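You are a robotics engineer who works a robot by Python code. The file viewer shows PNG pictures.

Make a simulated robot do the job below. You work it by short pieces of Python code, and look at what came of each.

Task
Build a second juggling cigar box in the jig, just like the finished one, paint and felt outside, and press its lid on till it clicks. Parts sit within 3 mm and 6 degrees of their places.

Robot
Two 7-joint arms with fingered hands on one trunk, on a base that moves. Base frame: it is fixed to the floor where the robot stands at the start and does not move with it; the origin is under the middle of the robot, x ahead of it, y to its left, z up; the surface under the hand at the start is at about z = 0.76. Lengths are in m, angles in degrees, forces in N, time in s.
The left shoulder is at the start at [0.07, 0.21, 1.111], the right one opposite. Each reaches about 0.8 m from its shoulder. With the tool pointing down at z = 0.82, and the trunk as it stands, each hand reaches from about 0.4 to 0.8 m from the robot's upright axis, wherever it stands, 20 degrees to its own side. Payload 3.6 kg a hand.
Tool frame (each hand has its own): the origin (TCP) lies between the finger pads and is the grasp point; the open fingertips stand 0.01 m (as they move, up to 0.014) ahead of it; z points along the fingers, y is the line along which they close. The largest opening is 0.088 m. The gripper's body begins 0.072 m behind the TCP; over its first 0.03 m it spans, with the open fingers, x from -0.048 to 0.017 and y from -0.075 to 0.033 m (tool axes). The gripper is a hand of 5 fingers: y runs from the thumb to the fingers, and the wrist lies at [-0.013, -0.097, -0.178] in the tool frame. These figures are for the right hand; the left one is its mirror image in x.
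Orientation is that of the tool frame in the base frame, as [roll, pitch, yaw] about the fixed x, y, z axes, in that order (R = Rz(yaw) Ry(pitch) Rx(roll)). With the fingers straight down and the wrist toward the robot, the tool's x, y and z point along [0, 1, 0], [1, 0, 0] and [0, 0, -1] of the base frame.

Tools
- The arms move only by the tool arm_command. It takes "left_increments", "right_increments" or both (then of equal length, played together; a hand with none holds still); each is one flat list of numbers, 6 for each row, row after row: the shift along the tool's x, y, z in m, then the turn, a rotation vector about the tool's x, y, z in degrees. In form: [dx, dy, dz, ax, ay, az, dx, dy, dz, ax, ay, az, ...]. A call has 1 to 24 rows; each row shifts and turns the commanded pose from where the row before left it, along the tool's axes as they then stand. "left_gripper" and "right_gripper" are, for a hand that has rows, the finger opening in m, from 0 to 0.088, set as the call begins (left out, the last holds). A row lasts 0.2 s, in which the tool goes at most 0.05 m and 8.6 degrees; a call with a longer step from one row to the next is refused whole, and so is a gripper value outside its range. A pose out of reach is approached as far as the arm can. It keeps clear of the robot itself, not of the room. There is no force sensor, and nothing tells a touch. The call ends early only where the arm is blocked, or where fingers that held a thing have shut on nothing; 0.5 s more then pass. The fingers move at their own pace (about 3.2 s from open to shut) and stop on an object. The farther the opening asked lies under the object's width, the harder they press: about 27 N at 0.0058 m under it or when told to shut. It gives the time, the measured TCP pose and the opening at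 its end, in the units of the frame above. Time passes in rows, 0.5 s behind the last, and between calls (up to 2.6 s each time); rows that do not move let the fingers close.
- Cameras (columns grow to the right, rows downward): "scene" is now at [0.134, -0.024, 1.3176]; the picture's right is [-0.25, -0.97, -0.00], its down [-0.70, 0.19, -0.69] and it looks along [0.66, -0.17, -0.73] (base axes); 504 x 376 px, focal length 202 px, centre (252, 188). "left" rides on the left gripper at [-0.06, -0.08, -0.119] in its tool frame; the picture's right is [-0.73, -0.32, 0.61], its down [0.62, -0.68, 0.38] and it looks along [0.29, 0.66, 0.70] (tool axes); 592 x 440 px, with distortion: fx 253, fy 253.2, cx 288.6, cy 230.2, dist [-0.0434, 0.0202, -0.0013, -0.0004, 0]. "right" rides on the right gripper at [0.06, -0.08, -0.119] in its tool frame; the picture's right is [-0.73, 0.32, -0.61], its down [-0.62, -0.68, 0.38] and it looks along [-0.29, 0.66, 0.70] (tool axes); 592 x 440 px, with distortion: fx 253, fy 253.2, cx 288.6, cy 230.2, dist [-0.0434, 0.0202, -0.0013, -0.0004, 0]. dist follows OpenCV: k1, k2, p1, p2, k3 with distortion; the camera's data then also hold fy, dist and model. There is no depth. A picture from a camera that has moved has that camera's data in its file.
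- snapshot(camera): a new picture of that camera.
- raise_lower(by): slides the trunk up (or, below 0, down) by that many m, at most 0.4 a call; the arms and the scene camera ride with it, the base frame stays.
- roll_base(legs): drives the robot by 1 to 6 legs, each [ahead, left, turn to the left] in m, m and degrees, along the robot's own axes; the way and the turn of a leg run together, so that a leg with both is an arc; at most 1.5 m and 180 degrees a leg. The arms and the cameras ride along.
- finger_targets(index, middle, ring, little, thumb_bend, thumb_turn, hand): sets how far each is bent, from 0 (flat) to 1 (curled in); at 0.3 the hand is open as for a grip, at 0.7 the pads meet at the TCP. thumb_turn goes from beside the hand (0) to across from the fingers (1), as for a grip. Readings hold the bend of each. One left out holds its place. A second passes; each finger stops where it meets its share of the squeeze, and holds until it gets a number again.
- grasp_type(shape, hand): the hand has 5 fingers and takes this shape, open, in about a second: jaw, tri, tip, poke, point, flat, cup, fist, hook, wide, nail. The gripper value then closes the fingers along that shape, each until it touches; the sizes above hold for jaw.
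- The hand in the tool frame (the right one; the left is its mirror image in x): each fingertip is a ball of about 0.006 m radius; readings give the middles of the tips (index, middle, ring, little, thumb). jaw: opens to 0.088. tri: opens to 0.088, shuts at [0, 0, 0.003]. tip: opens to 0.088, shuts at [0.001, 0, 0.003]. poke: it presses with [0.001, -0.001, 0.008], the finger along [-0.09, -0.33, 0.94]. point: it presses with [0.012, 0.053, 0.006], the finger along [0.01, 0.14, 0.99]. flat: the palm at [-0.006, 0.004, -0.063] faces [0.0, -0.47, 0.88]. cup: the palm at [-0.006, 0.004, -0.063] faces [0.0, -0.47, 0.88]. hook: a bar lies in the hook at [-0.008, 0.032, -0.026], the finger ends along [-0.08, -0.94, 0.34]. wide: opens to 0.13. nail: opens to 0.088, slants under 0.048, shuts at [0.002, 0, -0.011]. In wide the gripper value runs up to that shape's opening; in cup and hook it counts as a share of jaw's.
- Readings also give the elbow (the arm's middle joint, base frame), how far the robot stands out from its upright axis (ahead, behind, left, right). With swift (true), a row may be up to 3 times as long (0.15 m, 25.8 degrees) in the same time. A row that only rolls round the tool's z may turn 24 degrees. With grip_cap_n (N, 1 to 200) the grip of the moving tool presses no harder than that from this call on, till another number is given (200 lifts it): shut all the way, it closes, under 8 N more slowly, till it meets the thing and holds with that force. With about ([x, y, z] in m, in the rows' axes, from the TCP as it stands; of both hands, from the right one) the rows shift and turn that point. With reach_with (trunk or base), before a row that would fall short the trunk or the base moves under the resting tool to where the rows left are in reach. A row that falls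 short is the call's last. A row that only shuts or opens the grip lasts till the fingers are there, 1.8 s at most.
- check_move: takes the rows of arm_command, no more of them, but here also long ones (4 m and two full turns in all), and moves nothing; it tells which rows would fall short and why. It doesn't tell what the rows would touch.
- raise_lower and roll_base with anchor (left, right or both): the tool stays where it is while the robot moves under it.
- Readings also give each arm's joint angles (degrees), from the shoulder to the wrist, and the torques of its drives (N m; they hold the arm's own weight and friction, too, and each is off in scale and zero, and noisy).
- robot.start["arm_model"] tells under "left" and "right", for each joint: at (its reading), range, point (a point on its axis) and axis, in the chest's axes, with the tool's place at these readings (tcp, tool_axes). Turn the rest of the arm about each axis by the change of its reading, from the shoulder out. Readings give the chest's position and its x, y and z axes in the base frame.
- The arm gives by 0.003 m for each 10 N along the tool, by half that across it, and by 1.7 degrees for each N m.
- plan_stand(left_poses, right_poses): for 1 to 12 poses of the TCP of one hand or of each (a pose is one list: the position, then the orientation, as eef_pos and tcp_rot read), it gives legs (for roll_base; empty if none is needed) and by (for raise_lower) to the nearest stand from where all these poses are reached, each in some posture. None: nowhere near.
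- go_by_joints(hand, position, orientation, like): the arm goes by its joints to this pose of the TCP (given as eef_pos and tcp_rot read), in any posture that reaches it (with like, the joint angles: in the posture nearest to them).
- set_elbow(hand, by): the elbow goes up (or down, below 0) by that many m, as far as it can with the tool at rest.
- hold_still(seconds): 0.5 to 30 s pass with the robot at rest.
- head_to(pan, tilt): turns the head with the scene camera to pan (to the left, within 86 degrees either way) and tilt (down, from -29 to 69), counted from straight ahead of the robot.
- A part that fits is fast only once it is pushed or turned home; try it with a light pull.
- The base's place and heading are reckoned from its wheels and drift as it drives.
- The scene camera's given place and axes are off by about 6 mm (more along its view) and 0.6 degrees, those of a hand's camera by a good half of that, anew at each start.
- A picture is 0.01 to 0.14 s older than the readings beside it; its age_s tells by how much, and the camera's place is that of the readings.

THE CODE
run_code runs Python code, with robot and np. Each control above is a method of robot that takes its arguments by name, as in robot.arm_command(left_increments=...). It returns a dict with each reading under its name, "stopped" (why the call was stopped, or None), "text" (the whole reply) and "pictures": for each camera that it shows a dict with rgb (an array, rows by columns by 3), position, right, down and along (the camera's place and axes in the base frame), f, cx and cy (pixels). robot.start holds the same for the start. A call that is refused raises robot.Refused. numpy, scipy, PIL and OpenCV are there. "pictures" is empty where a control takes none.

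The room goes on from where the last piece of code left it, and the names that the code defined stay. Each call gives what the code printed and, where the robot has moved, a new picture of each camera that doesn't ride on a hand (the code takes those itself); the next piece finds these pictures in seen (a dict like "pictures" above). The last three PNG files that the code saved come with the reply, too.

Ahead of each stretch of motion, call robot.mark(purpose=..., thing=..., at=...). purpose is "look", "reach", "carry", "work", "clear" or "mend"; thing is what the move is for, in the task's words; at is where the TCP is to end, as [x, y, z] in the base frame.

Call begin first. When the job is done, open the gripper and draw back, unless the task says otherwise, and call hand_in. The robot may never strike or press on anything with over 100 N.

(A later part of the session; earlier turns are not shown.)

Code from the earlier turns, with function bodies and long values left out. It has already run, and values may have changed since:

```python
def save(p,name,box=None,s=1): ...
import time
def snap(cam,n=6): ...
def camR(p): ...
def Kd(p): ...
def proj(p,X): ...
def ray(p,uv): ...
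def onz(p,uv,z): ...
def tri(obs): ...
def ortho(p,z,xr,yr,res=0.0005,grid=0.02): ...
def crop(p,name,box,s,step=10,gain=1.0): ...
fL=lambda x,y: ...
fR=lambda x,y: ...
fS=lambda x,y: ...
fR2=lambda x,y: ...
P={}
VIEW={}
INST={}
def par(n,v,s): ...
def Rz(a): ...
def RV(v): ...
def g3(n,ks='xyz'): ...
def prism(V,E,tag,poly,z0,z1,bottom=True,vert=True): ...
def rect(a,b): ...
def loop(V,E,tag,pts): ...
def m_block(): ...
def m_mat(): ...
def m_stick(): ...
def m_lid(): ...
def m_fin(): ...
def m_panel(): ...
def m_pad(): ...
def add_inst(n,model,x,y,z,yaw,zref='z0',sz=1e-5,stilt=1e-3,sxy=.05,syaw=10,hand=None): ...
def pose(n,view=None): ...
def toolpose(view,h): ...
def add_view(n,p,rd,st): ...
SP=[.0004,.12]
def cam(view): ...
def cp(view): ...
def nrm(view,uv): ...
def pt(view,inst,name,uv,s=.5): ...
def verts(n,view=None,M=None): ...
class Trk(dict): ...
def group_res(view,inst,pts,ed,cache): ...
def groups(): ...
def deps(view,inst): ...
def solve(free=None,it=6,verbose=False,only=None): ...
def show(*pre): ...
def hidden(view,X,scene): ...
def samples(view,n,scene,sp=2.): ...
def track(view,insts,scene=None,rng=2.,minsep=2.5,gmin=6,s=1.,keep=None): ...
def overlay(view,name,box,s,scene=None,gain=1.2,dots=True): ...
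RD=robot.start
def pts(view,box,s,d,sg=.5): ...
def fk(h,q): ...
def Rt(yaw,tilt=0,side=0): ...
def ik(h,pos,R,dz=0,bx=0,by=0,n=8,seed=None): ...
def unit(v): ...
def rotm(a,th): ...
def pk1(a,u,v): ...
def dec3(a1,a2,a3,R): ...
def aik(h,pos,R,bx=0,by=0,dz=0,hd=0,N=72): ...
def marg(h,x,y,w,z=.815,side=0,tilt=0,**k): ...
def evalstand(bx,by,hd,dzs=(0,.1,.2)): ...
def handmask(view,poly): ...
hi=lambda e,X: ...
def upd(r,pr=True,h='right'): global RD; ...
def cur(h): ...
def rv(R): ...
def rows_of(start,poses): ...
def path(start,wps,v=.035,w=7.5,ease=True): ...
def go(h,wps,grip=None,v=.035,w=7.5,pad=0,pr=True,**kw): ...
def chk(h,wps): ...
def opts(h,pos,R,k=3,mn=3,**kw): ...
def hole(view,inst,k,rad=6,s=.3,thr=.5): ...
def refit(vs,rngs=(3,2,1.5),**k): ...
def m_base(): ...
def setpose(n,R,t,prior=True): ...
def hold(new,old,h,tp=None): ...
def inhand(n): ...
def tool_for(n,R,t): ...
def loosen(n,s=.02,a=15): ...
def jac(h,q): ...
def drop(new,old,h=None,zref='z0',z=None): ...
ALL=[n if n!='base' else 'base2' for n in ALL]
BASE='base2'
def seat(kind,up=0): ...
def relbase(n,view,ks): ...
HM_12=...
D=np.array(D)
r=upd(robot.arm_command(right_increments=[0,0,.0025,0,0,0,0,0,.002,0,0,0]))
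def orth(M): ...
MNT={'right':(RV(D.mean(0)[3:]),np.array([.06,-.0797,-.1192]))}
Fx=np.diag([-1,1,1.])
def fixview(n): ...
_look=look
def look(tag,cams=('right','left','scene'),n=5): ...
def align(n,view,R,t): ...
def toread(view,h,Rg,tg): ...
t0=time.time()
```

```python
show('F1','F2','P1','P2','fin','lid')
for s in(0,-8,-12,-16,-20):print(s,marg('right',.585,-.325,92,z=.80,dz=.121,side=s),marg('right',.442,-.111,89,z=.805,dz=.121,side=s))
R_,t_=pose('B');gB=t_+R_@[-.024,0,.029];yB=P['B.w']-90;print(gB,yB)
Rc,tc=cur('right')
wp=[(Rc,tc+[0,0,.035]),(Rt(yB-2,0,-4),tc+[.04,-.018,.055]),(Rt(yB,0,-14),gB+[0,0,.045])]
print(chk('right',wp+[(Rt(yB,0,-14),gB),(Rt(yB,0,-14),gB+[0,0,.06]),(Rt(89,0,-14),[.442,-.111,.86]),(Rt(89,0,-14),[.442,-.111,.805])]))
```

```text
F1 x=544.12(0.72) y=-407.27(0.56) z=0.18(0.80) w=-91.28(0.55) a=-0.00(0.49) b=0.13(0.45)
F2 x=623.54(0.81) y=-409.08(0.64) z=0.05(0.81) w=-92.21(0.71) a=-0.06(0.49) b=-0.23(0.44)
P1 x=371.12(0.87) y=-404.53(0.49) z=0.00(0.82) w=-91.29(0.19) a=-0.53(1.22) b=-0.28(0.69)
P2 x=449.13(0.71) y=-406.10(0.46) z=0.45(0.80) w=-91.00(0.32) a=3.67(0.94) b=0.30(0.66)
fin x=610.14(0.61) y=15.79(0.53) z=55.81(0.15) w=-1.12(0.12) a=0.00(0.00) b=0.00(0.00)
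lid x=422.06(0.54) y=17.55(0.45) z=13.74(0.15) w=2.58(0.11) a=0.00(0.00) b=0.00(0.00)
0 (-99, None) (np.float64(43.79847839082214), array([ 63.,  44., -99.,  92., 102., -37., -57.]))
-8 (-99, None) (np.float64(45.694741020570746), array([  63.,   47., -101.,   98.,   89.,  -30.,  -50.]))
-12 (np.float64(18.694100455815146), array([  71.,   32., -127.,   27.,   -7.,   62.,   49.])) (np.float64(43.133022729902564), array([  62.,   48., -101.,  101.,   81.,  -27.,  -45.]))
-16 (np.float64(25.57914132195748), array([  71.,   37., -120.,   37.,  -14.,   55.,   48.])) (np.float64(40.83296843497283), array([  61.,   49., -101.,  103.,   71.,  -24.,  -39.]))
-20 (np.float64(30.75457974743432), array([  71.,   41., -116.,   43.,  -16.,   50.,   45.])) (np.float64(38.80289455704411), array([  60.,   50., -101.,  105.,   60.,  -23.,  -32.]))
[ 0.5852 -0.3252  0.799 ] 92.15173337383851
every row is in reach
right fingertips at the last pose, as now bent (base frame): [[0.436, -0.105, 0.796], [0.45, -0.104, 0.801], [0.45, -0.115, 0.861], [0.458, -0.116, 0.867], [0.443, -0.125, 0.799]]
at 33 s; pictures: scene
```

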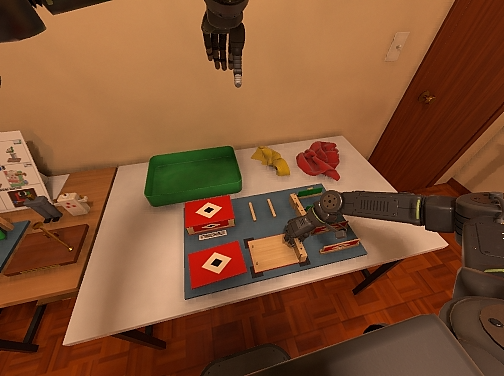

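```python
robot.mark(purpose='clear',thing='end block',at=[float(x) for x in tc+[0,0,.035]])
r=upd(robot.arm_command(right_increments=[0.]*6,right_gripper=0.042),False)
add_inst('As',m_block,0,0,0,0,sz=.001,stilt=.5,sxy=.002,syaw=1);setpose('As',*seat('A',-.0005));ALL=ALL+['As']
look('16',('right',))
robot.mark(purpose='reach',thing='second end block',at=[float(x) for x in gB])
wp=[(Rc,tc+[0,0,.035]),(Rt(yB-2,0,-4),tc+[.04,-.018,.05]),(Rt(yB,0,-16),gB+[0,0,.045])]
r=go('right',wp,v=.03)
look('17',('right','scene'))
for v in('R16','R17','S17'):VIEW[v]['scene']=ALL
VIEW['R16']['mask']=VIEW['R17']['mask']=VIEW['R3']['mask']
overlay('R16','a.png',(110,120,370,420),3,gain=1.6);overlay('R17','b.png',(0,0,592,440),2,gain=1.4);
```

```text
t 37.3 stopped None right [0.5861, -0.3271, 0.8399] [-179.9, 15.7, -177.9] w 0.0418 
  q [62.8, 46.1, -82.7, 49.8, 126.8, -59.8, -113.3] tau [20.41, 2.87, 3.74, 0.27, 0.45, 0.06, -0.02] chest [0.0036, -0.0026, 1.2312]
at 37 s; pictures: scene, a.png, b.png
```

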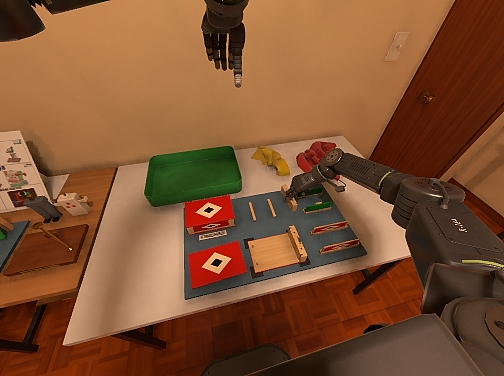

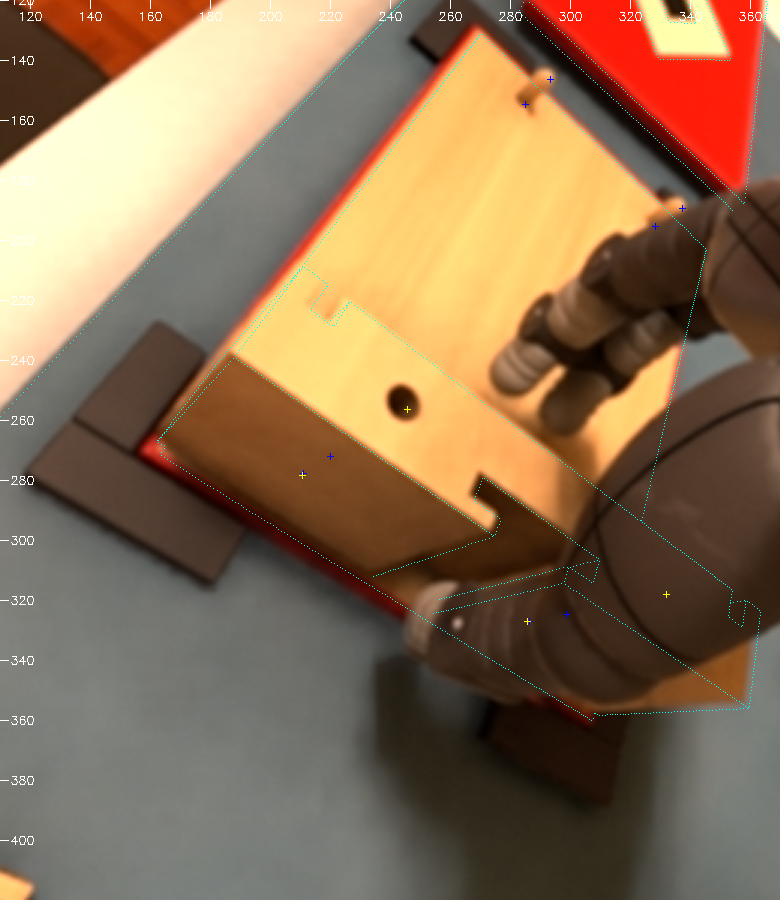

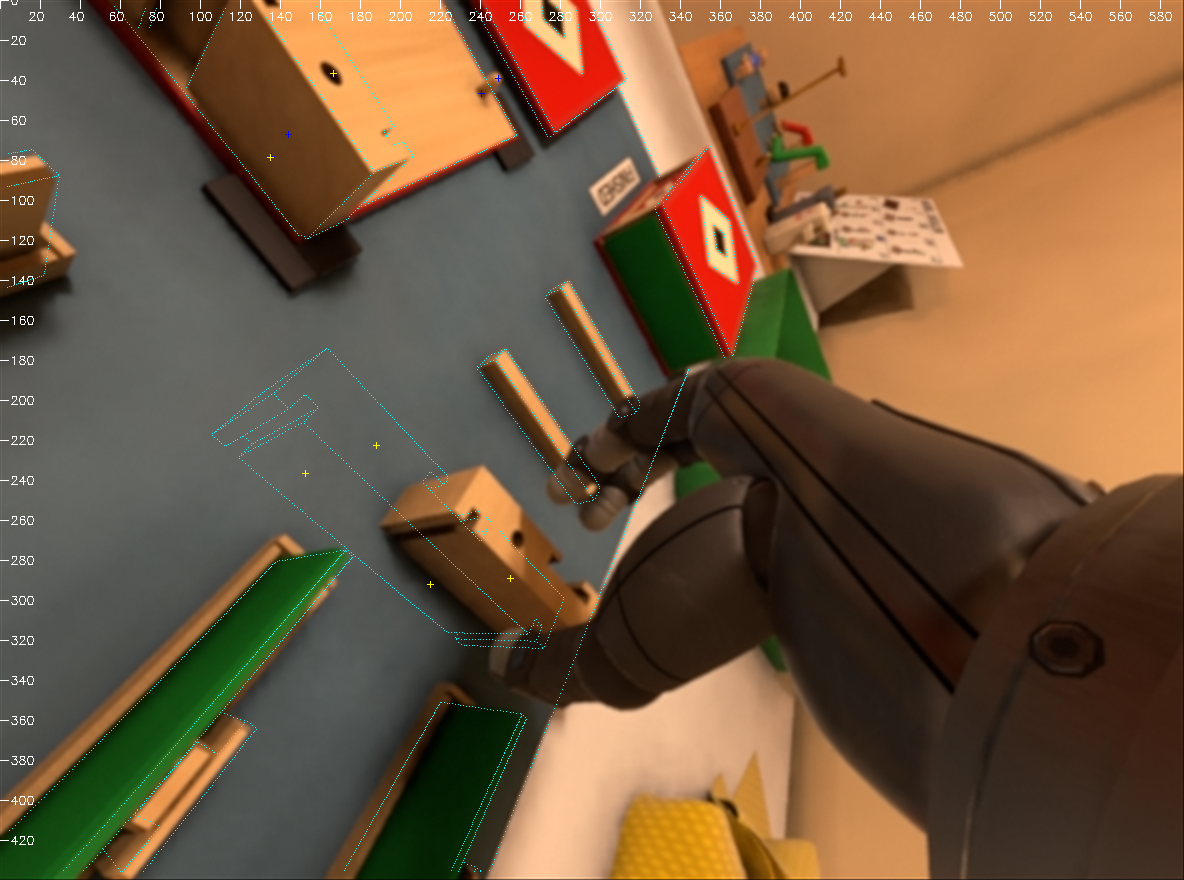

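```python
add_inst('B2',m_block,.615,-.29,0,182);ALL=[n if n!='B' else 'B2' for n in ALL]
for v in('R17','S17'):VIEW[v]['scene']=ALL
pts('R17',(0,0),2,{'B2':dict(h1=(517,539),t9=(484,465),b10=(381,524))},1)
handmask('S17',[(284,200),(298,175),(325,150),(345,147),(504,220),(504,376),(380,376),(380,210),(345,195),(322,192),(300,200),(292,207)])
solve(it=4,free=lambda n:n.startswith('B2.'));hole('R16','As','h0',11);hole('R17','As','h1',10);solve(it=2);refit(['R16','R17','S17'],(2.5,1.5))
show('B2','As','base2','F1','F2','P2','s2','');relbase('As','R17',['hb0','hb1','h0','h1'])
overlay('R17','a.png',(160,150,340,340),6,gain=1.6);overlay('S17','b.png',(230,170,380,285),8,gain=1.3);overlay('R17','c.png',(0,255,190,440),6,gain=1.6);
print(RD['text'][:300])
```

```text
B2 x=618.51(0.33) y=-310.58(0.36) z=0.00(0.00) w=182.08(0.26) a=0.00(0.00) b=0.00(0.00)
As x=414.81(0.26) y=-258.13(0.30) z=6.44(0.25) w=-1.20(0.16) a=0.12(0.27) b=0.02(0.17)
base2 x=416.53(0.24) y=-184.56(0.26) z=7.40(0.14) w=-1.21(0.07) a=0.00(0.00) b=0.00(0.00)
F1 x=543.81(0.45) y=-407.31(0.39) z=0.31(0.76) w=-90.91(0.18) a=-0.18(0.44) b=0.29(0.38)
F2 x=623.75(0.58) y=-409.38(0.48) z=-0.08(0.76) w=-92.32(0.57) a=-0.14(0.48) b=-0.14(0.41)
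P2 x=448.71(0.54) y=-406.27(0.41) z=0.52(0.75) w=-90.94(0.27) a=3.35(0.78) b=0.48(0.60)
s2 x=594.87(0.36) y=-229.29(0.30) z=0.00(0.00) w=-1.36(0.15) a=0.00(0.00) b=0.00(0.00)
 z0=769.88(0.76) kL=115.43(0.15) kW=20.22(0.05) kH=43.57(0.11) nw=15.87(0.09) tw=27.71(0.17) lt=3.21(0.09) td=7.89(0.05) gs=50.68(0.11) gw=4.42(0.16) gd=5.93(0.11) hs=31.11(0.07) hy=-0.05(0.05) bW=111.95(0.12) bL=171.93(0.19) bT=5.00(2.00) py=73.84(0.14) ph=13.16(0.29) mW=349.87(0.34) mL=619.25(0.63) sL=90.13(0.32) sW=10.35(0.08) sH=12.73(0.13) lW=115.14(0.16) lL=174.46(0.28) lT=5.65(0.06) D1=38.30(0.16) D2=50.35(0.22) d1=14.06(0.42) d2=18.74(0.56) pL=138.46(0.58) pT=4.99(0.10) pH=41.19(0.93) E1=41.02(2.37) E2=18.29(2.67) e1=14.00(5.00) e2=5.00(3.00) rL=126.61(0.60) fL=107.29(0.42) fT=2.75(0.07) fH=42.64(0.79) fn=11.75(0.42) ft=26.00(0.50) fl=5.28(0.20) fd=7.40(0.20) fh=43.26(0.81) px=31.29(0.10)
hb0 [-31.3 -73.6  -1. ]; hb1 [ 31.  -73.6  -1. ]; h0 [-31.3 -73.7  42.6]; h1 [ 31.  -73.7  42.6]; 
t: 37.3
left_eef_pos: [0.5607, -0.0961, 1.2993]
left_tcp_rot: [-179.9, -0.1, 90.0]
left_width: 0.0877
left_shape: jaw
left_bend: [0.3, 0.3, 0.3, 0.3, 0.3, 0.97]
left_fingertips: [[-0.0052, 0.0487, 0.0017], [0.0085, 0.0502, 0.0035], [0.0236, 0.0494, 0.0], [0.0354, 0.0479, -0.016], [0.0, -0.0501, 0.00
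at 37 s; pictures: a.png, b.png, c.png
```

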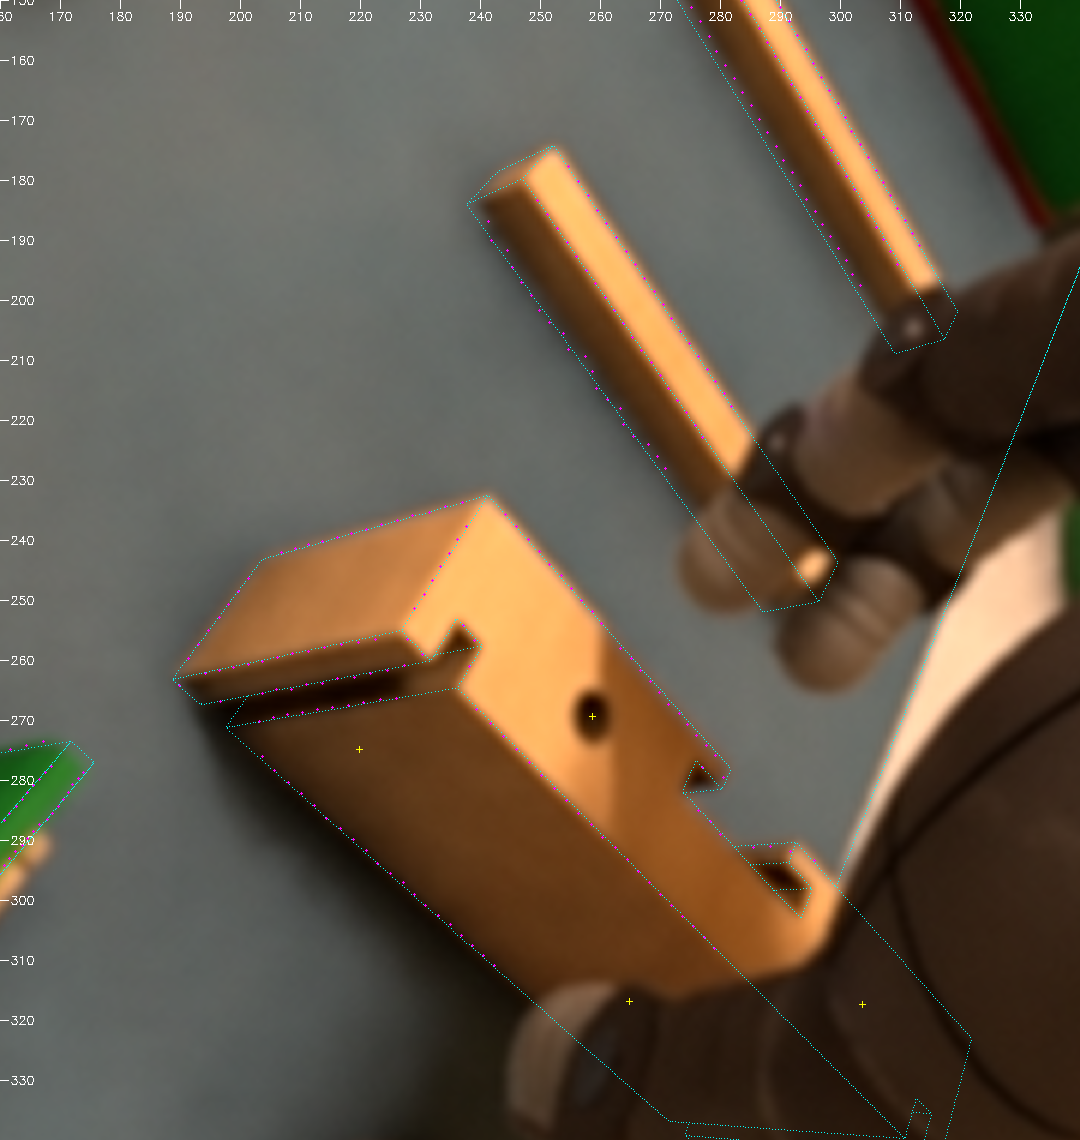

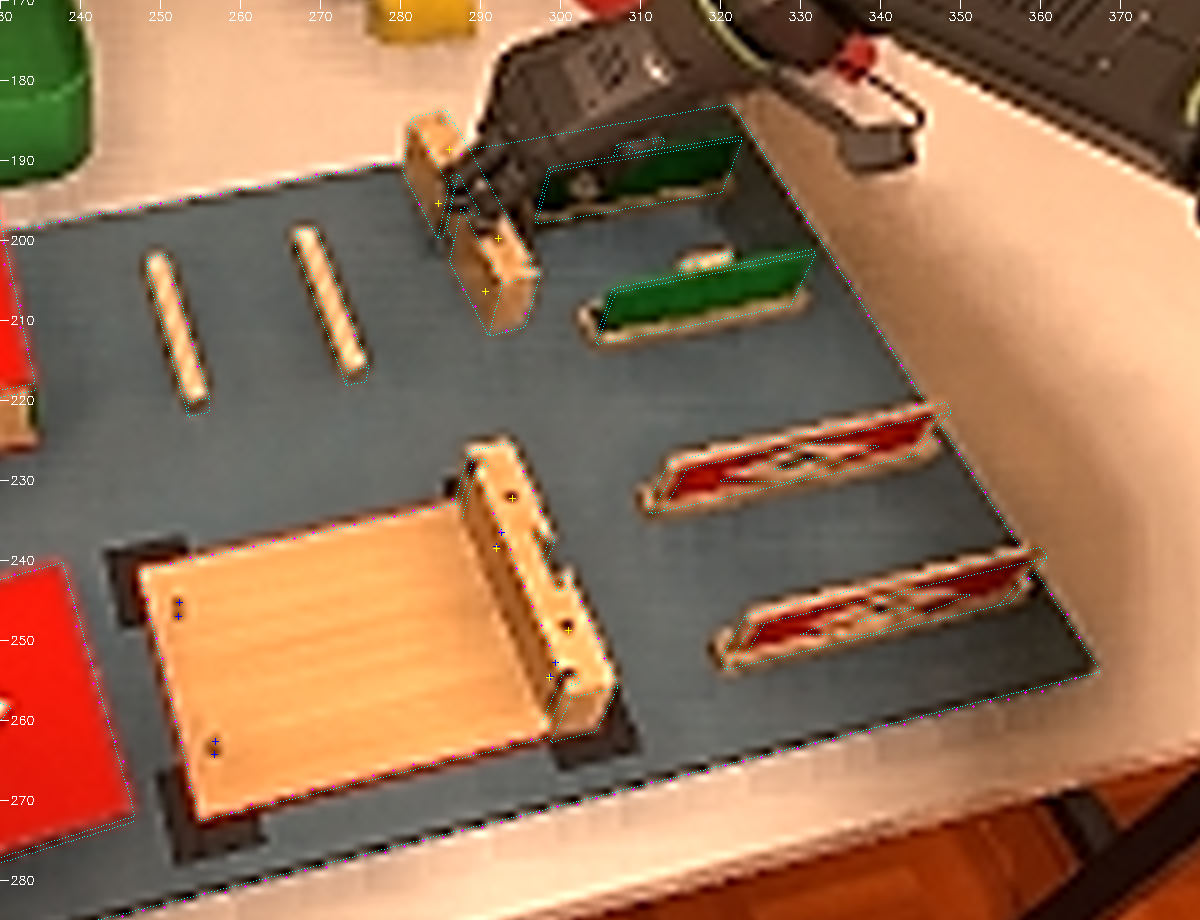

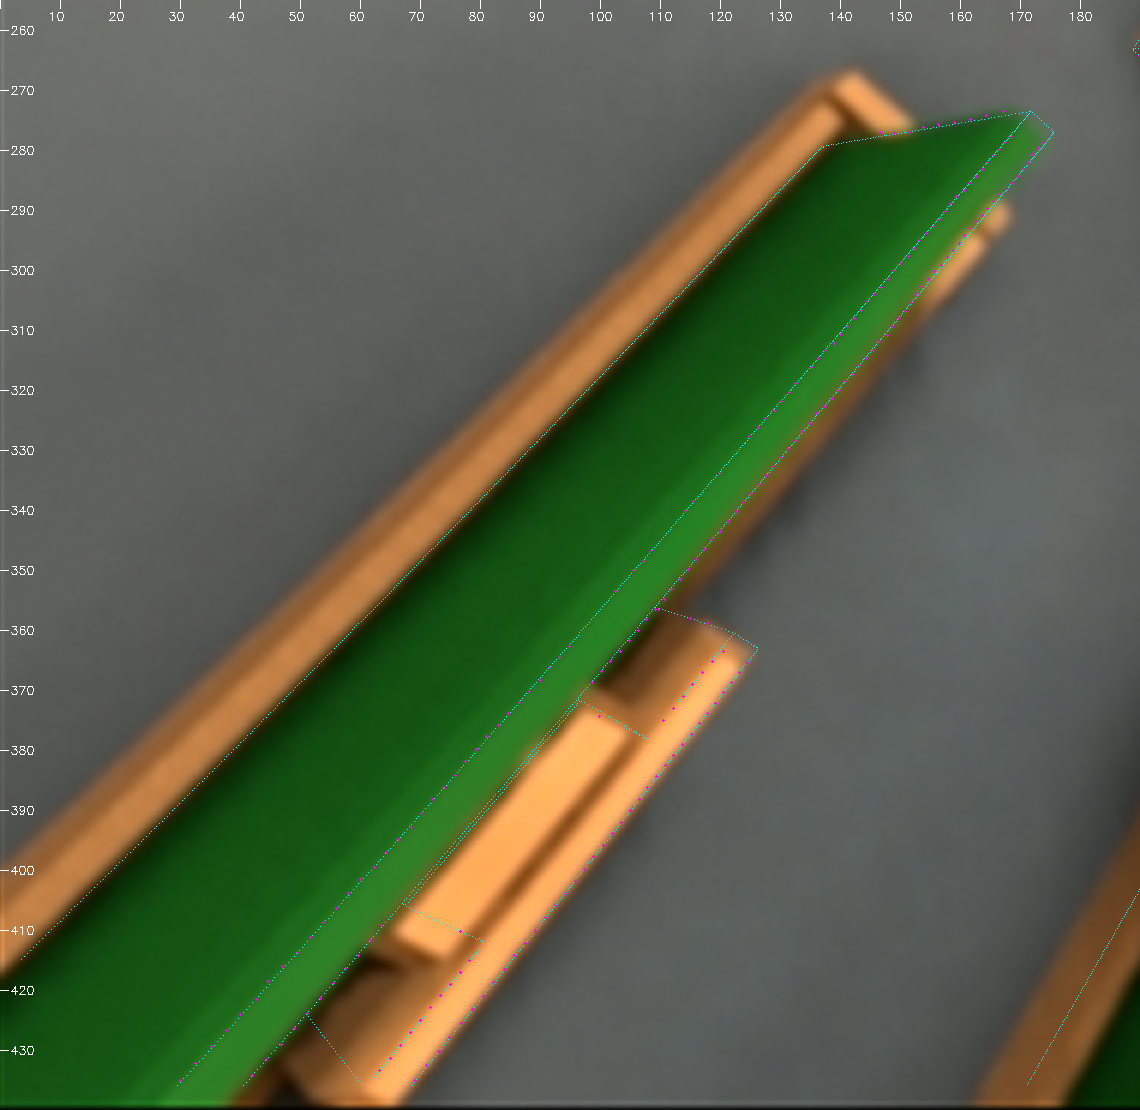

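```python
R_,t_=pose('B2');gB=t_+R_@[.0215,-.001,.029];yB=P['B2.w']-90;print(gB,yB)
wp=[toread('R17','right',Rt(yB,0,-17),gB+[0,0,.033]),toread('R17','right',Rt(yB,0,-18),gB)]
c=chk('right',wp);print(c)
if c.startswith('every'):
    robot.mark(purpose='reach',thing='second end block',at=[float(x) for x in gB])
    r=go('right',wp,v=.013)
    look('18',('right',));VIEW['R18']['scene']=ALL;VIEW['R18']['mask']=VIEW['R3']['mask']
    overlay('R18','a.png',(110,120,370,420),3.5,gain=1.6)
    Rr,tr=toolpose('R18','right');print(R_.T@(tr-t_))
```

```text
[ 0.597  -0.3104  0.7989] 92.07907590833821
every row is in reach
right fingertips at the last pose, as now bent (base frame): [[0.589, -0.284, 0.795], [0.603, -0.283, 0.8], [0.602, -0.315, 0.852], [0.61, -0.317, 0.86], [0.599, -0.339, 0.798]]
t 39.0 stopped None right [0.5969, -0.311, 0.7993] [-180.0, 18.1, -177.9] w 0.0418 
  q [58.4, 38.8, -79.4, 39.6, 127.3, -58.1, -120.6] tau [19.67, 2.95, 3.2, 0.41, 0.49, 0.02, -0.02] chest [0.0039, -0.0024, 1.2312]
[ 0.0217 -0.001   0.0297]
at 39 s; pictures: scene, a.png
```

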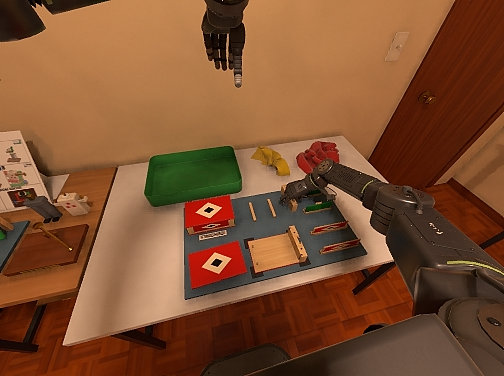

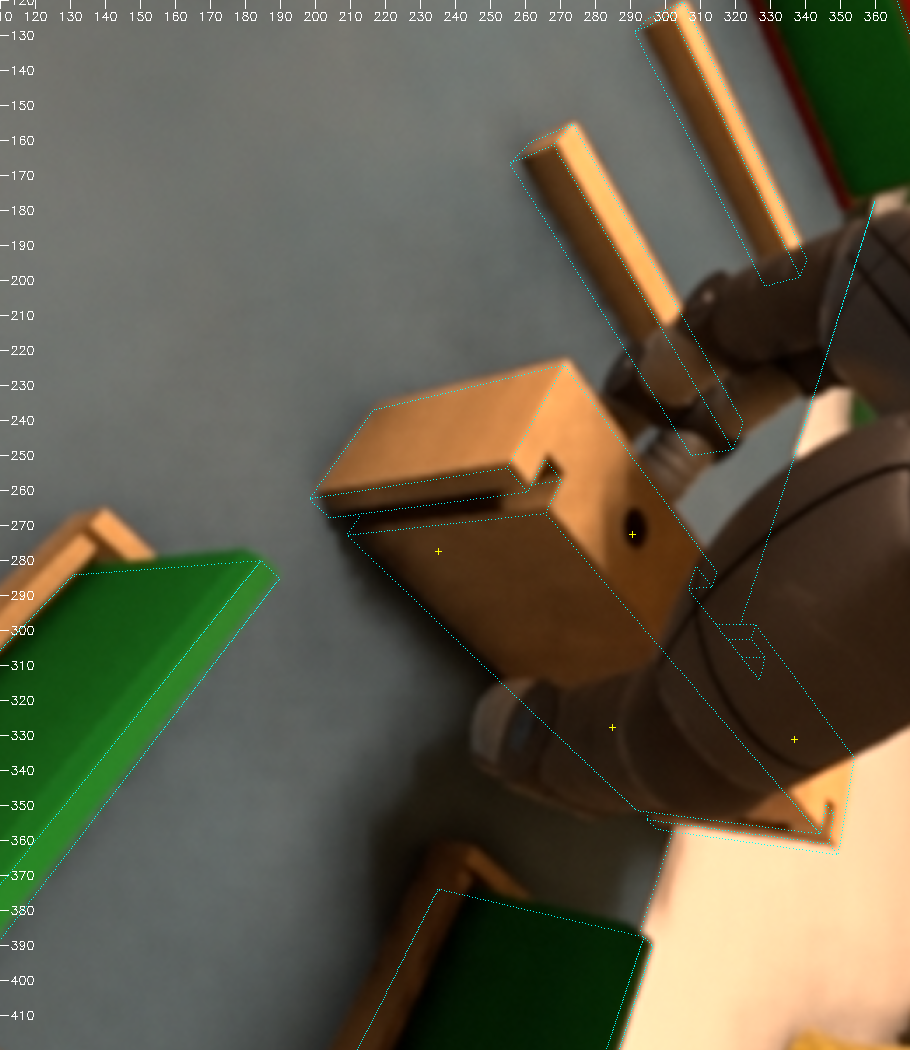

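```python
hole('R18','B2','h1',9);refit(['R18'],(3,1.5))
r=upd(robot.arm_command(right_increments=[0.]*6,right_gripper=0.0,grip_cap_n=7))
print(r['right_fingertips'],r['right_bend'])
look('19',('right',));VIEW['R19']['scene']=ALL
overlay('R19','a.png',(150,170,380,400),4.5,gain=1.6);
```

```text
t 41.0 stopped None right [0.5969, -0.3112, 0.7995] [-180.0, 18.1, -177.9] w 0.0125 
  q [58.5, 38.9, -79.4, 39.7, 127.2, -58.0, -120.5] tau [19.99, 2.82, 3.04, 0.37, 0.48, -0.06, -0.03] chest [0.0037, -0.0024, 1.2312]
[[0.0085, 0.0109, 0.0039], [-0.0065, 0.0132, 0.0036], [-0.0209, -0.0061, -0.0504], [-0.0294, -0.0064, -0.056], [-0.001, -0.0166, 0.0025]] [0.64, 0.64, 0.99, 1.0, 0.62, 1.0]
at 41 s; pictures: scene, a.png
```

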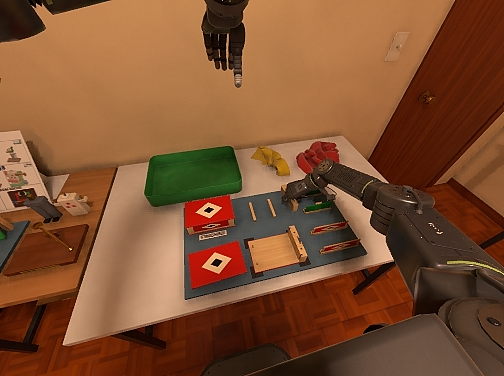

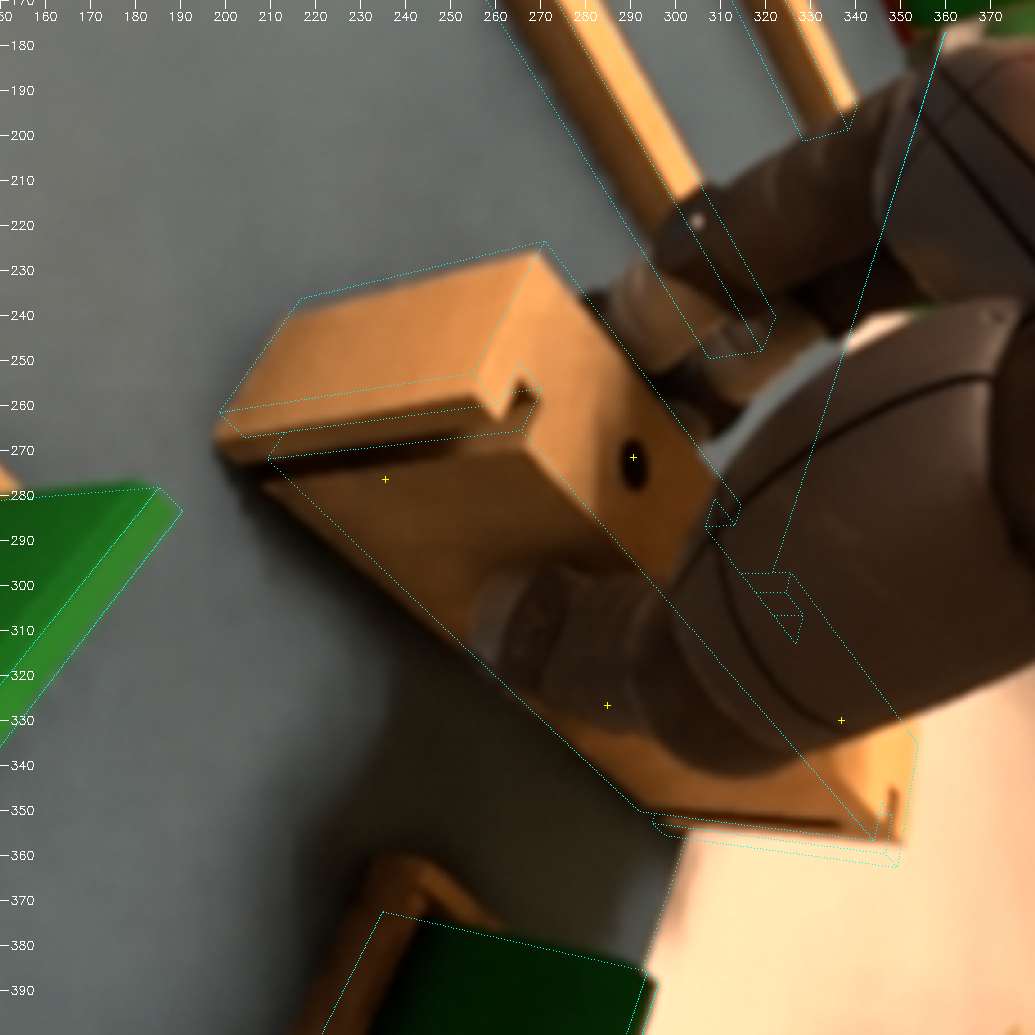

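```python
robot.mark(purpose='carry',thing='second end block',at=[.397,-.109,.806])
hold('Bh','B2','right');ALL=[n for n in ALL if n!='B2']
R_,t_=cur('right');r=go('right',[(R_,t_+[-.003,.003,.02])],v=.01)
print(r['right_fingertips'],r['right_bend'])
look('20',('right',));VIEW['R20']['scene']=ALL+['Bh']
overlay('R20','a.png',(150,170,380,400),4.5,gain=1.6);
```

```text
t 42.3 stopped None right [0.593, -0.306, 0.8213] [-179.7, 18.2, -177.9] w 0.0126 
  q [61.5, 43.5, -83.9, 48.8, 128.3, -55.3, -115.7] tau [20.98, 3.59, 3.57, 0.58, 0.66, -0.05, 0.02] chest [0.0045, -0.0025, 1.2308]
[[0.0085, 0.0109, 0.0039], [-0.0065, 0.0132, 0.0036], [-0.0204, -0.004, -0.0548], [-0.0305, -0.0045, -0.0586], [-0.001, -0.0166, 0.0025]] [0.64, 0.64, 1.0, 1.0, 0.62, 1.0]
at 42 s; pictures: scene, a.png
```

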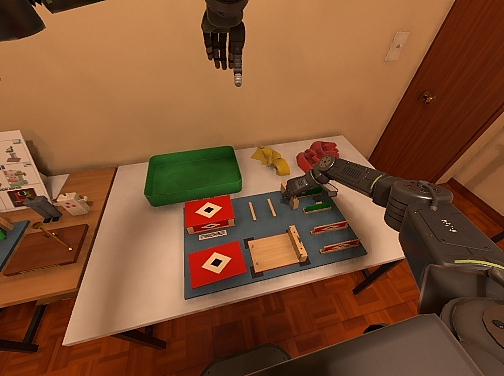

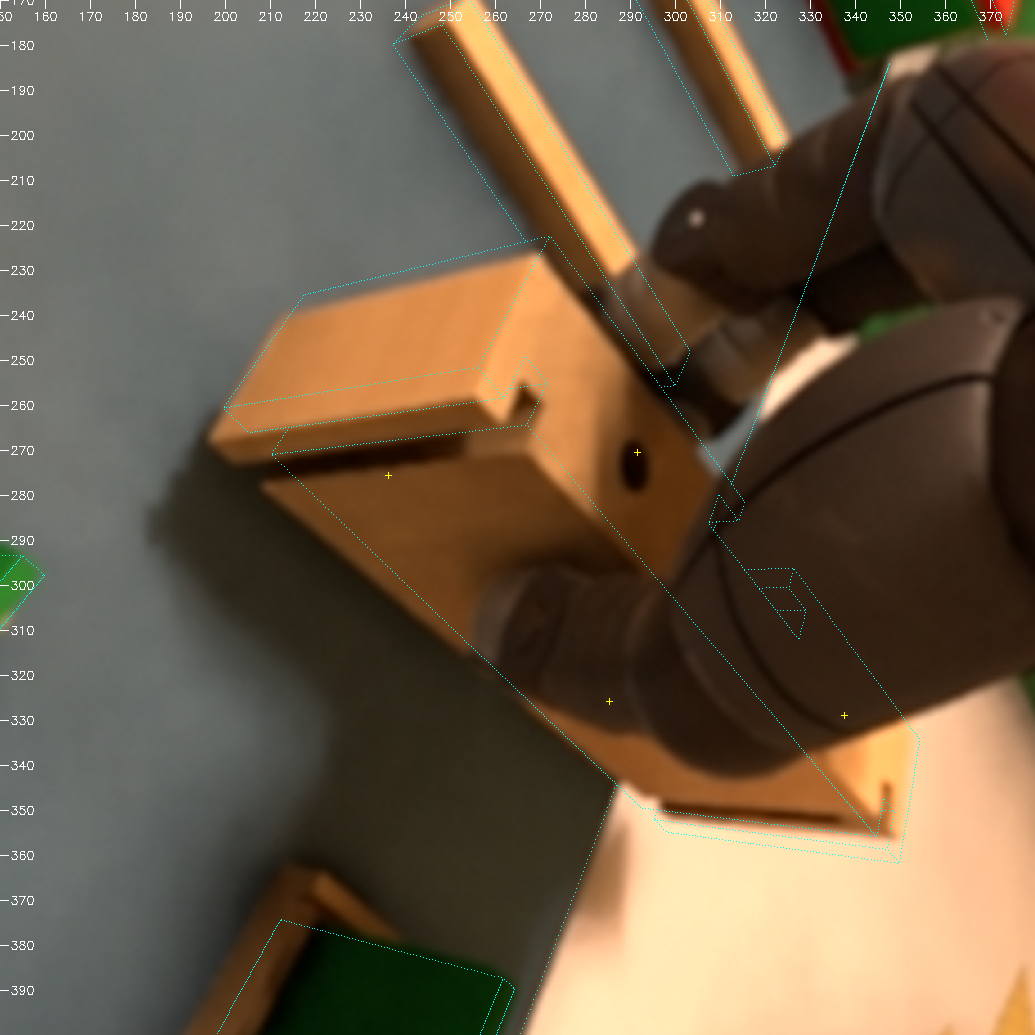

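```python
handmask('R20',[(592,230),(540,236),(440,195),(380,174),(340,180),(296,208),(276,236),(306,272),(296,294),(262,292),(250,312),(262,328),(290,338),(312,347),(360,330),(388,322),(455,420),(460,440),(592,440)])
pts('R20',(150,170),4.5,{'Bh':dict(h1=(634,466),t9=(541,252),b10=(207,441),t19=(896,838))},1)
loosen('Bh');solve(it=4,free=lambda n:n.startswith('Bh.'));refit(['R20'],(2.5,1.5));show('Bh')
Rg,tg=align('Bh','R20',*seat('B',.023));R_,t_=cur('right')
wp=[(R_@RV(.5*rv(R_.T@Rg)),[.52,-.19,.845]),(Rg,tg)]
c=chk('right',wp+[(Rg,tg-[0,0,.026])]);print(c)
if c.startswith('every'):
    r=go('right',wp,v=.028)
    print(r['right_fingertips'])
    look('21',('right','scene'));VIEW['R21']['scene']=VIEW['S21']['scene']=ALL+['Bh'];VIEW['R21']['mask']=VIEW['R20']['mask']
    overlay('R21','a.png',(0,80,400,440),3,gain=1.4);overlay('S21','b.png',(200,190,330,290),8,gain=1.3)
```

```text
Bh x=617.76(0.38) y=-311.76(0.31) z=769.24(0.74) w=-173.95(0.17) a=2.21(0.23) b=-0.81(0.16)
every row is in reach
right fingertips at the last pose, as now bent (base frame): [[0.391, -0.097, 0.799], [0.405, -0.097, 0.805], [0.398, -0.115, 0.864], [0.406, -0.118, 0.871], [0.397, -0.125, 0.802]]
t 45.1 stopped None right [0.3963, -0.108, 0.8321] [177.4, 18.7, 174.3] w 0.0126 
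  q [55.6, 56.5, -97.1, 118.9, 43.0, -27.3, -12.8] tau [12.74, 2.42, 4.05, 2.26, -0.25, 0.45, 0.03] chest [0.0036, -0.0021, 1.2303]
[[0.0085, 0.0109, 0.0039], [-0.0065, 0.0132, 0.0036], [-0.0204, -0.004, -0.0548], [-0.0305, -0.0045, -0.0586], [-0.001, -0.0166, 0.0025]]
at 45 s; pictures: scene, a.png, b.png
```

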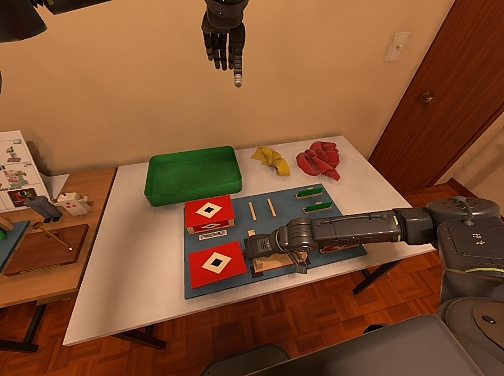

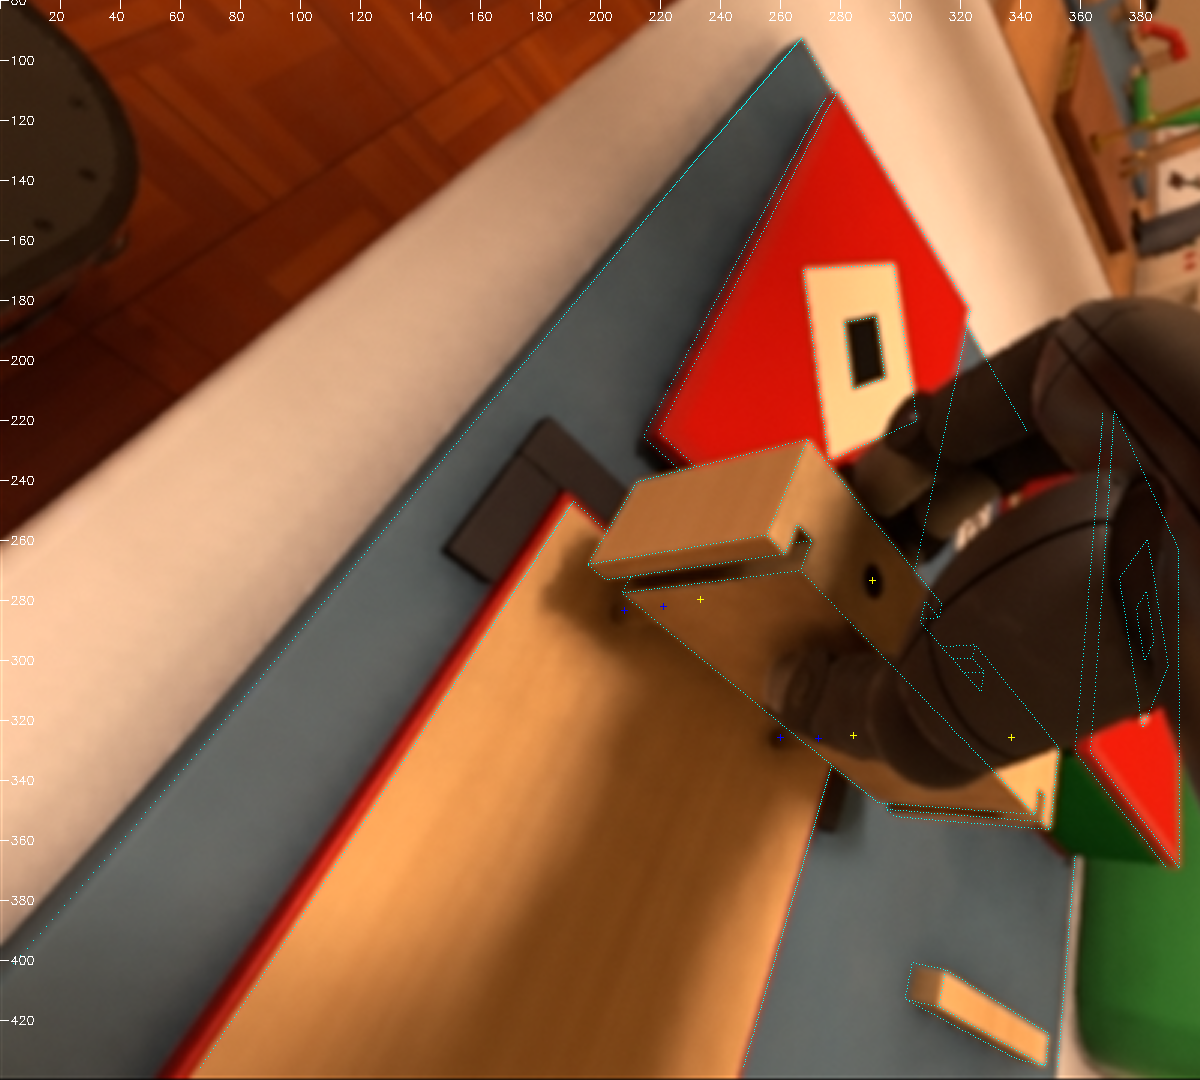

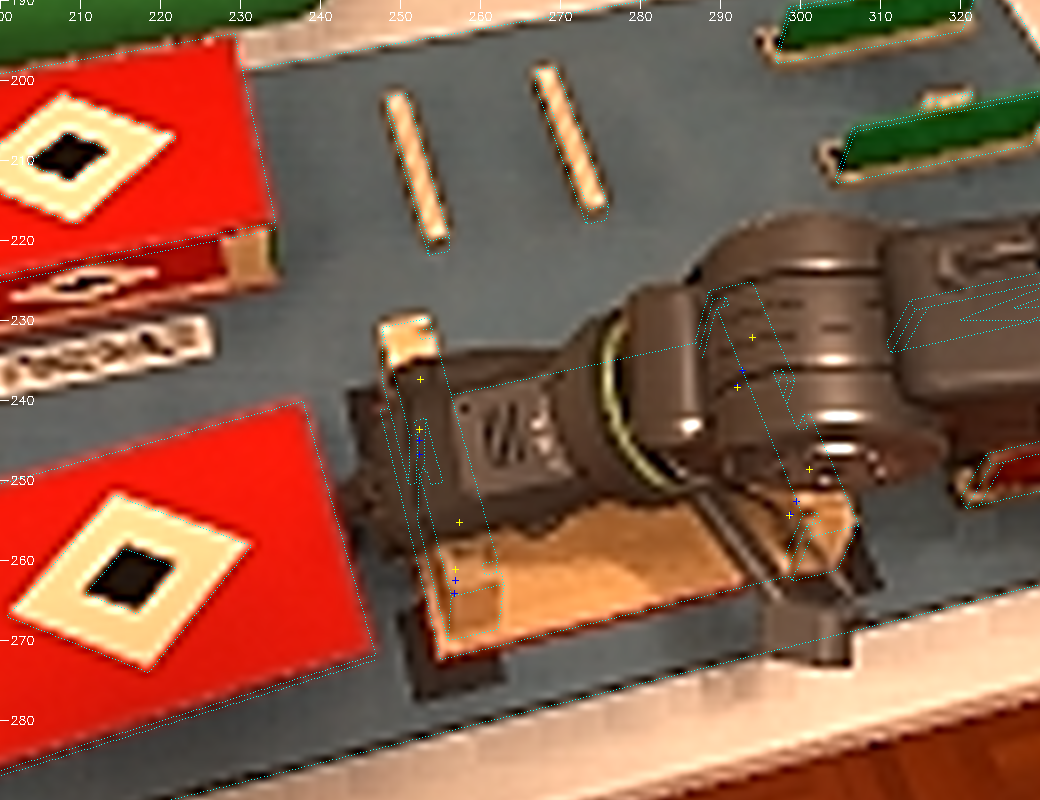

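```python
hole('R21','Bh','h1',8);refit(['R21'],(2.5,1.5));relbase('Bh','R21',['hb0','hb1','h0','h1']);show('sr21','base2')
e=np.linalg.norm((pose('Bh','R21')[1]-seat('B')[1])[:2]);print(e)
if e<.004:
    r=go('right',[align('Bh','R21',*seat('B',.016)),align('Bh','R21',*seat('B',.001))],v=.005,w=2)
    print(r['right_fingertips'])
    look('22',('right',));VIEW['R22']['scene']=ALL+['Bh'];VIEW['R22']['mask']=VIEW['R20']['mask']
    overlay('R22','a.png',(150,170,380,400),4.5,gain=1.6)
```

```text
hb0 [30.5 74.3 25.5]; hb1 [-31.6  74.1  25.6]; h0 [30.6 74.2 68.9]; h1 [-31.5  74.   69.1]; 
sr21 x=0.07(0.22) y=0.13(0.22) z=0.31(0.19) a=-0.08(0.05) b=0.03(0.04) c=0.01(0.04)
base2 x=416.04(0.21) y=-184.57(0.24) z=7.06(0.11) w=-1.07(0.06) a=0.00(0.00) b=0.00(0.00)
0.0006954011359762102
t 46.8 stopped None right [0.3968, -0.1094, 0.8082] [177.4, 18.7, 174.2] w 0.0126 
  q [52.8, 54.8, -97.4, 114.9, 41.2, -24.4, -13.4] tau [12.66, 2.44, 3.69, 2.0, -0.01, 0.43, -0.02] chest [0.0037, -0.0021, 1.2303]
[[0.0085, 0.0109, 0.0039], [-0.0065, 0.0132, 0.0036], [-0.0204, -0.004, -0.0548], [-0.0305, -0.0045, -0.0586], [-0.001, -0.0166, 0.0025]]
at 47 s; pictures: scene, a.png
```

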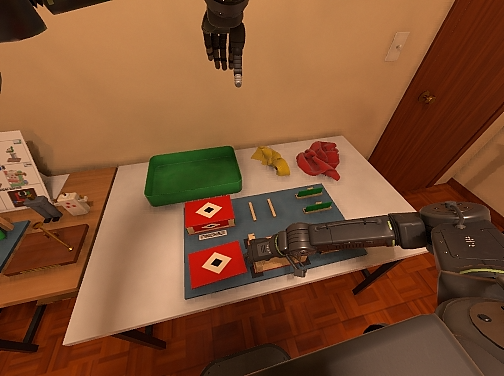

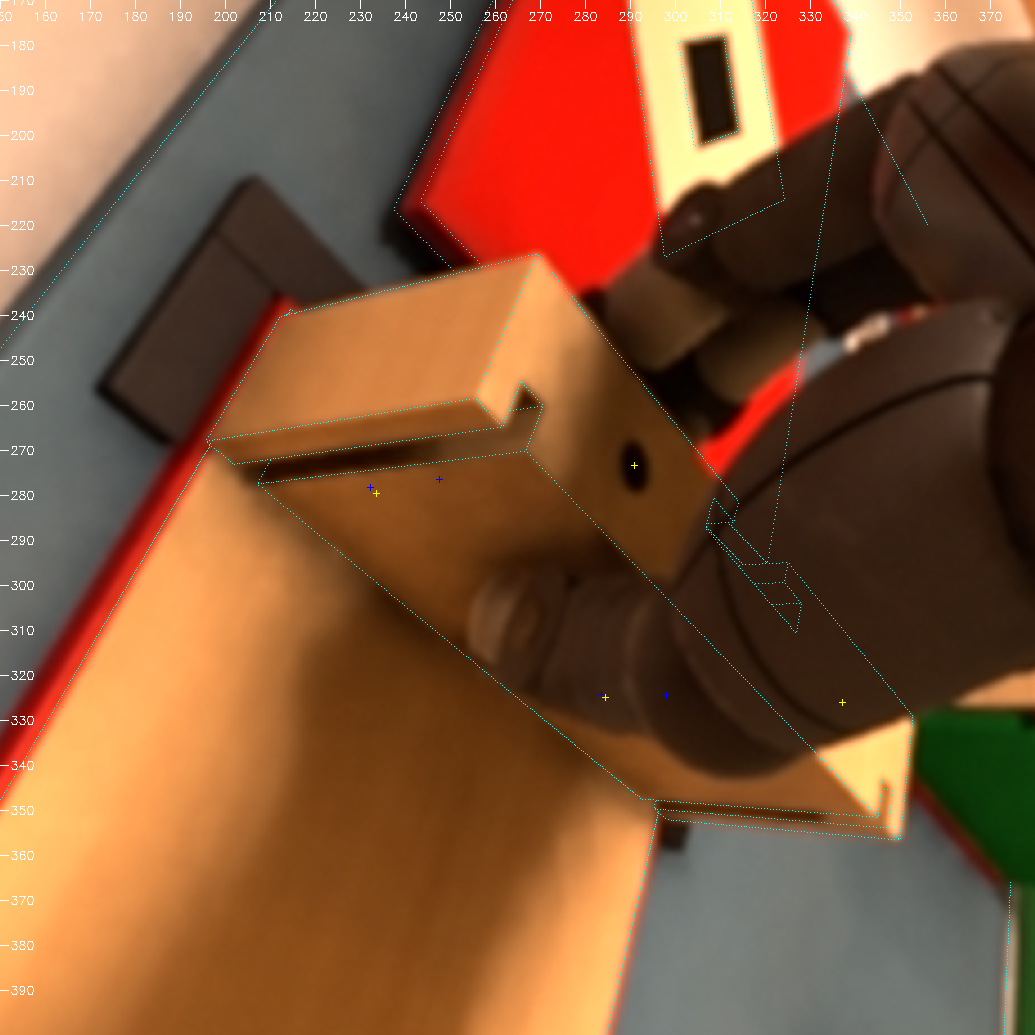

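```python
R_,t_=cur('right');robot.mark(purpose='work',thing='second end block',at=[float(x) for x in t_-[0,0,.002]])
r=go('right',[(R_,t_-[0,0,.0035])],v=.002)
print(r['right_fingertips'])
robot.mark(purpose='clear',thing='second end block',at=[float(x) for x in t_+[0,0,.058]])
r=upd(robot.arm_command(right_increments=[0.]*6,right_gripper=0.04))
r=upd(robot.raise_lower(by=.06))
add_inst('Bs',m_block,0,0,0,0,sz=.001,stilt=.5,sxy=.002,syaw=1);setpose('Bs',*seat('B',-.0005));ALL=ALL+['Bs']
look('23',('right',));VIEW['R23']['scene']=ALL;VIEW['R23']['mask']=VIEW['R3']['mask']
hole('R23','Bs','h1',8);refit(['R23'],(2.5,1.5));relbase('Bs','R23',['hb0','hb1','h0','h1']);relbase('As','R23',['hb0','hb1','h0','h1'])
overlay('R23','a.png',(100,170,380,440),4,gain=1.6)
R_,t_=pose('P2');gP=t_+R_@[0,0,.031];yP=P['P2.w']+90;print(gP,yP)
Rb,tb=pose(BASE);nP=tb+Rb@[-P['gs'],0,.031]
wp=[(Rt(yP),gP+[0,0,.05])]
print(chk('right',wp+[(Rt(yP),gP),(Rt(yP),gP+[0,0,.07]),(Rt(yP),nP+[0,0,.06]),(Rt(yP),nP)]))
```

```text
t 47.3 stopped None right [0.3961, -0.1099, 0.8053] [177.4, 18.7, 174.3] w 0.0126 
  q [52.5, 54.7, -97.3, 114.6, 40.9, -24.3, -13.4] tau [10.9, 2.21, 3.15, 2.17, 0.03, 0.16, 0.05] chest [0.0035, -0.0021, 1.2304]
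[[0.0085, 0.0109, 0.0039], [-0.0065, 0.0132, 0.0036], [-0.0204, -0.004, -0.0548], [-0.0305, -0.0045, -0.0586], [-0.001, -0.0166, 0.0025]]
t 49.1 stopped None right [0.3965, -0.1085, 0.8033] [177.5, 18.7, 174.3] w 0.0403 
  q [52.3, 54.5, -97.3, 114.3, 40.7, -24.2, -13.3] tau [13.17, 2.86, 3.74, 2.14, -0.1, 0.36, 0.0] chest [0.0036, -0.0021, 1.2303]
t 50.5 stopped None right [0.3969, -0.109, 0.8635] [177.5, 18.7, 174.3] w 0.0403 
  q [52.5, 54.6, -97.6, 114.4, 40.6, -24.1, -13.1] tau [13.6, 3.18, 3.85, 2.27, -0.22, 0.3, 0.04] chest [0.0038, -0.0023, 1.2906]
hb0 [31.4 73.9 -0.1]; hb1 [-30.7  74.   -0.1]; h0 [31.4 73.6 43.3]; h1 [-30.7  73.7  43.4]; 
hb0 [-31.3 -73.8  -0.8]; hb1 [ 30.8 -73.8  -0.8]; h0 [-31.3 -73.8  42.7]; h1 [ 30.8 -73.8  42.6]; 
[ 0.4469 -0.4063  0.8014] -0.6971298388415192
every row is in reach
right fingertips at the last pose, as now bent (base frame): [[0.391, -0.177, 0.805], [0.39, -0.191, 0.805], [0.358, -0.205, 0.854], [0.357, -0.215, 0.86], [0.338, -0.183, 0.805]]
at 51 s; pictures: scene, a.png
```

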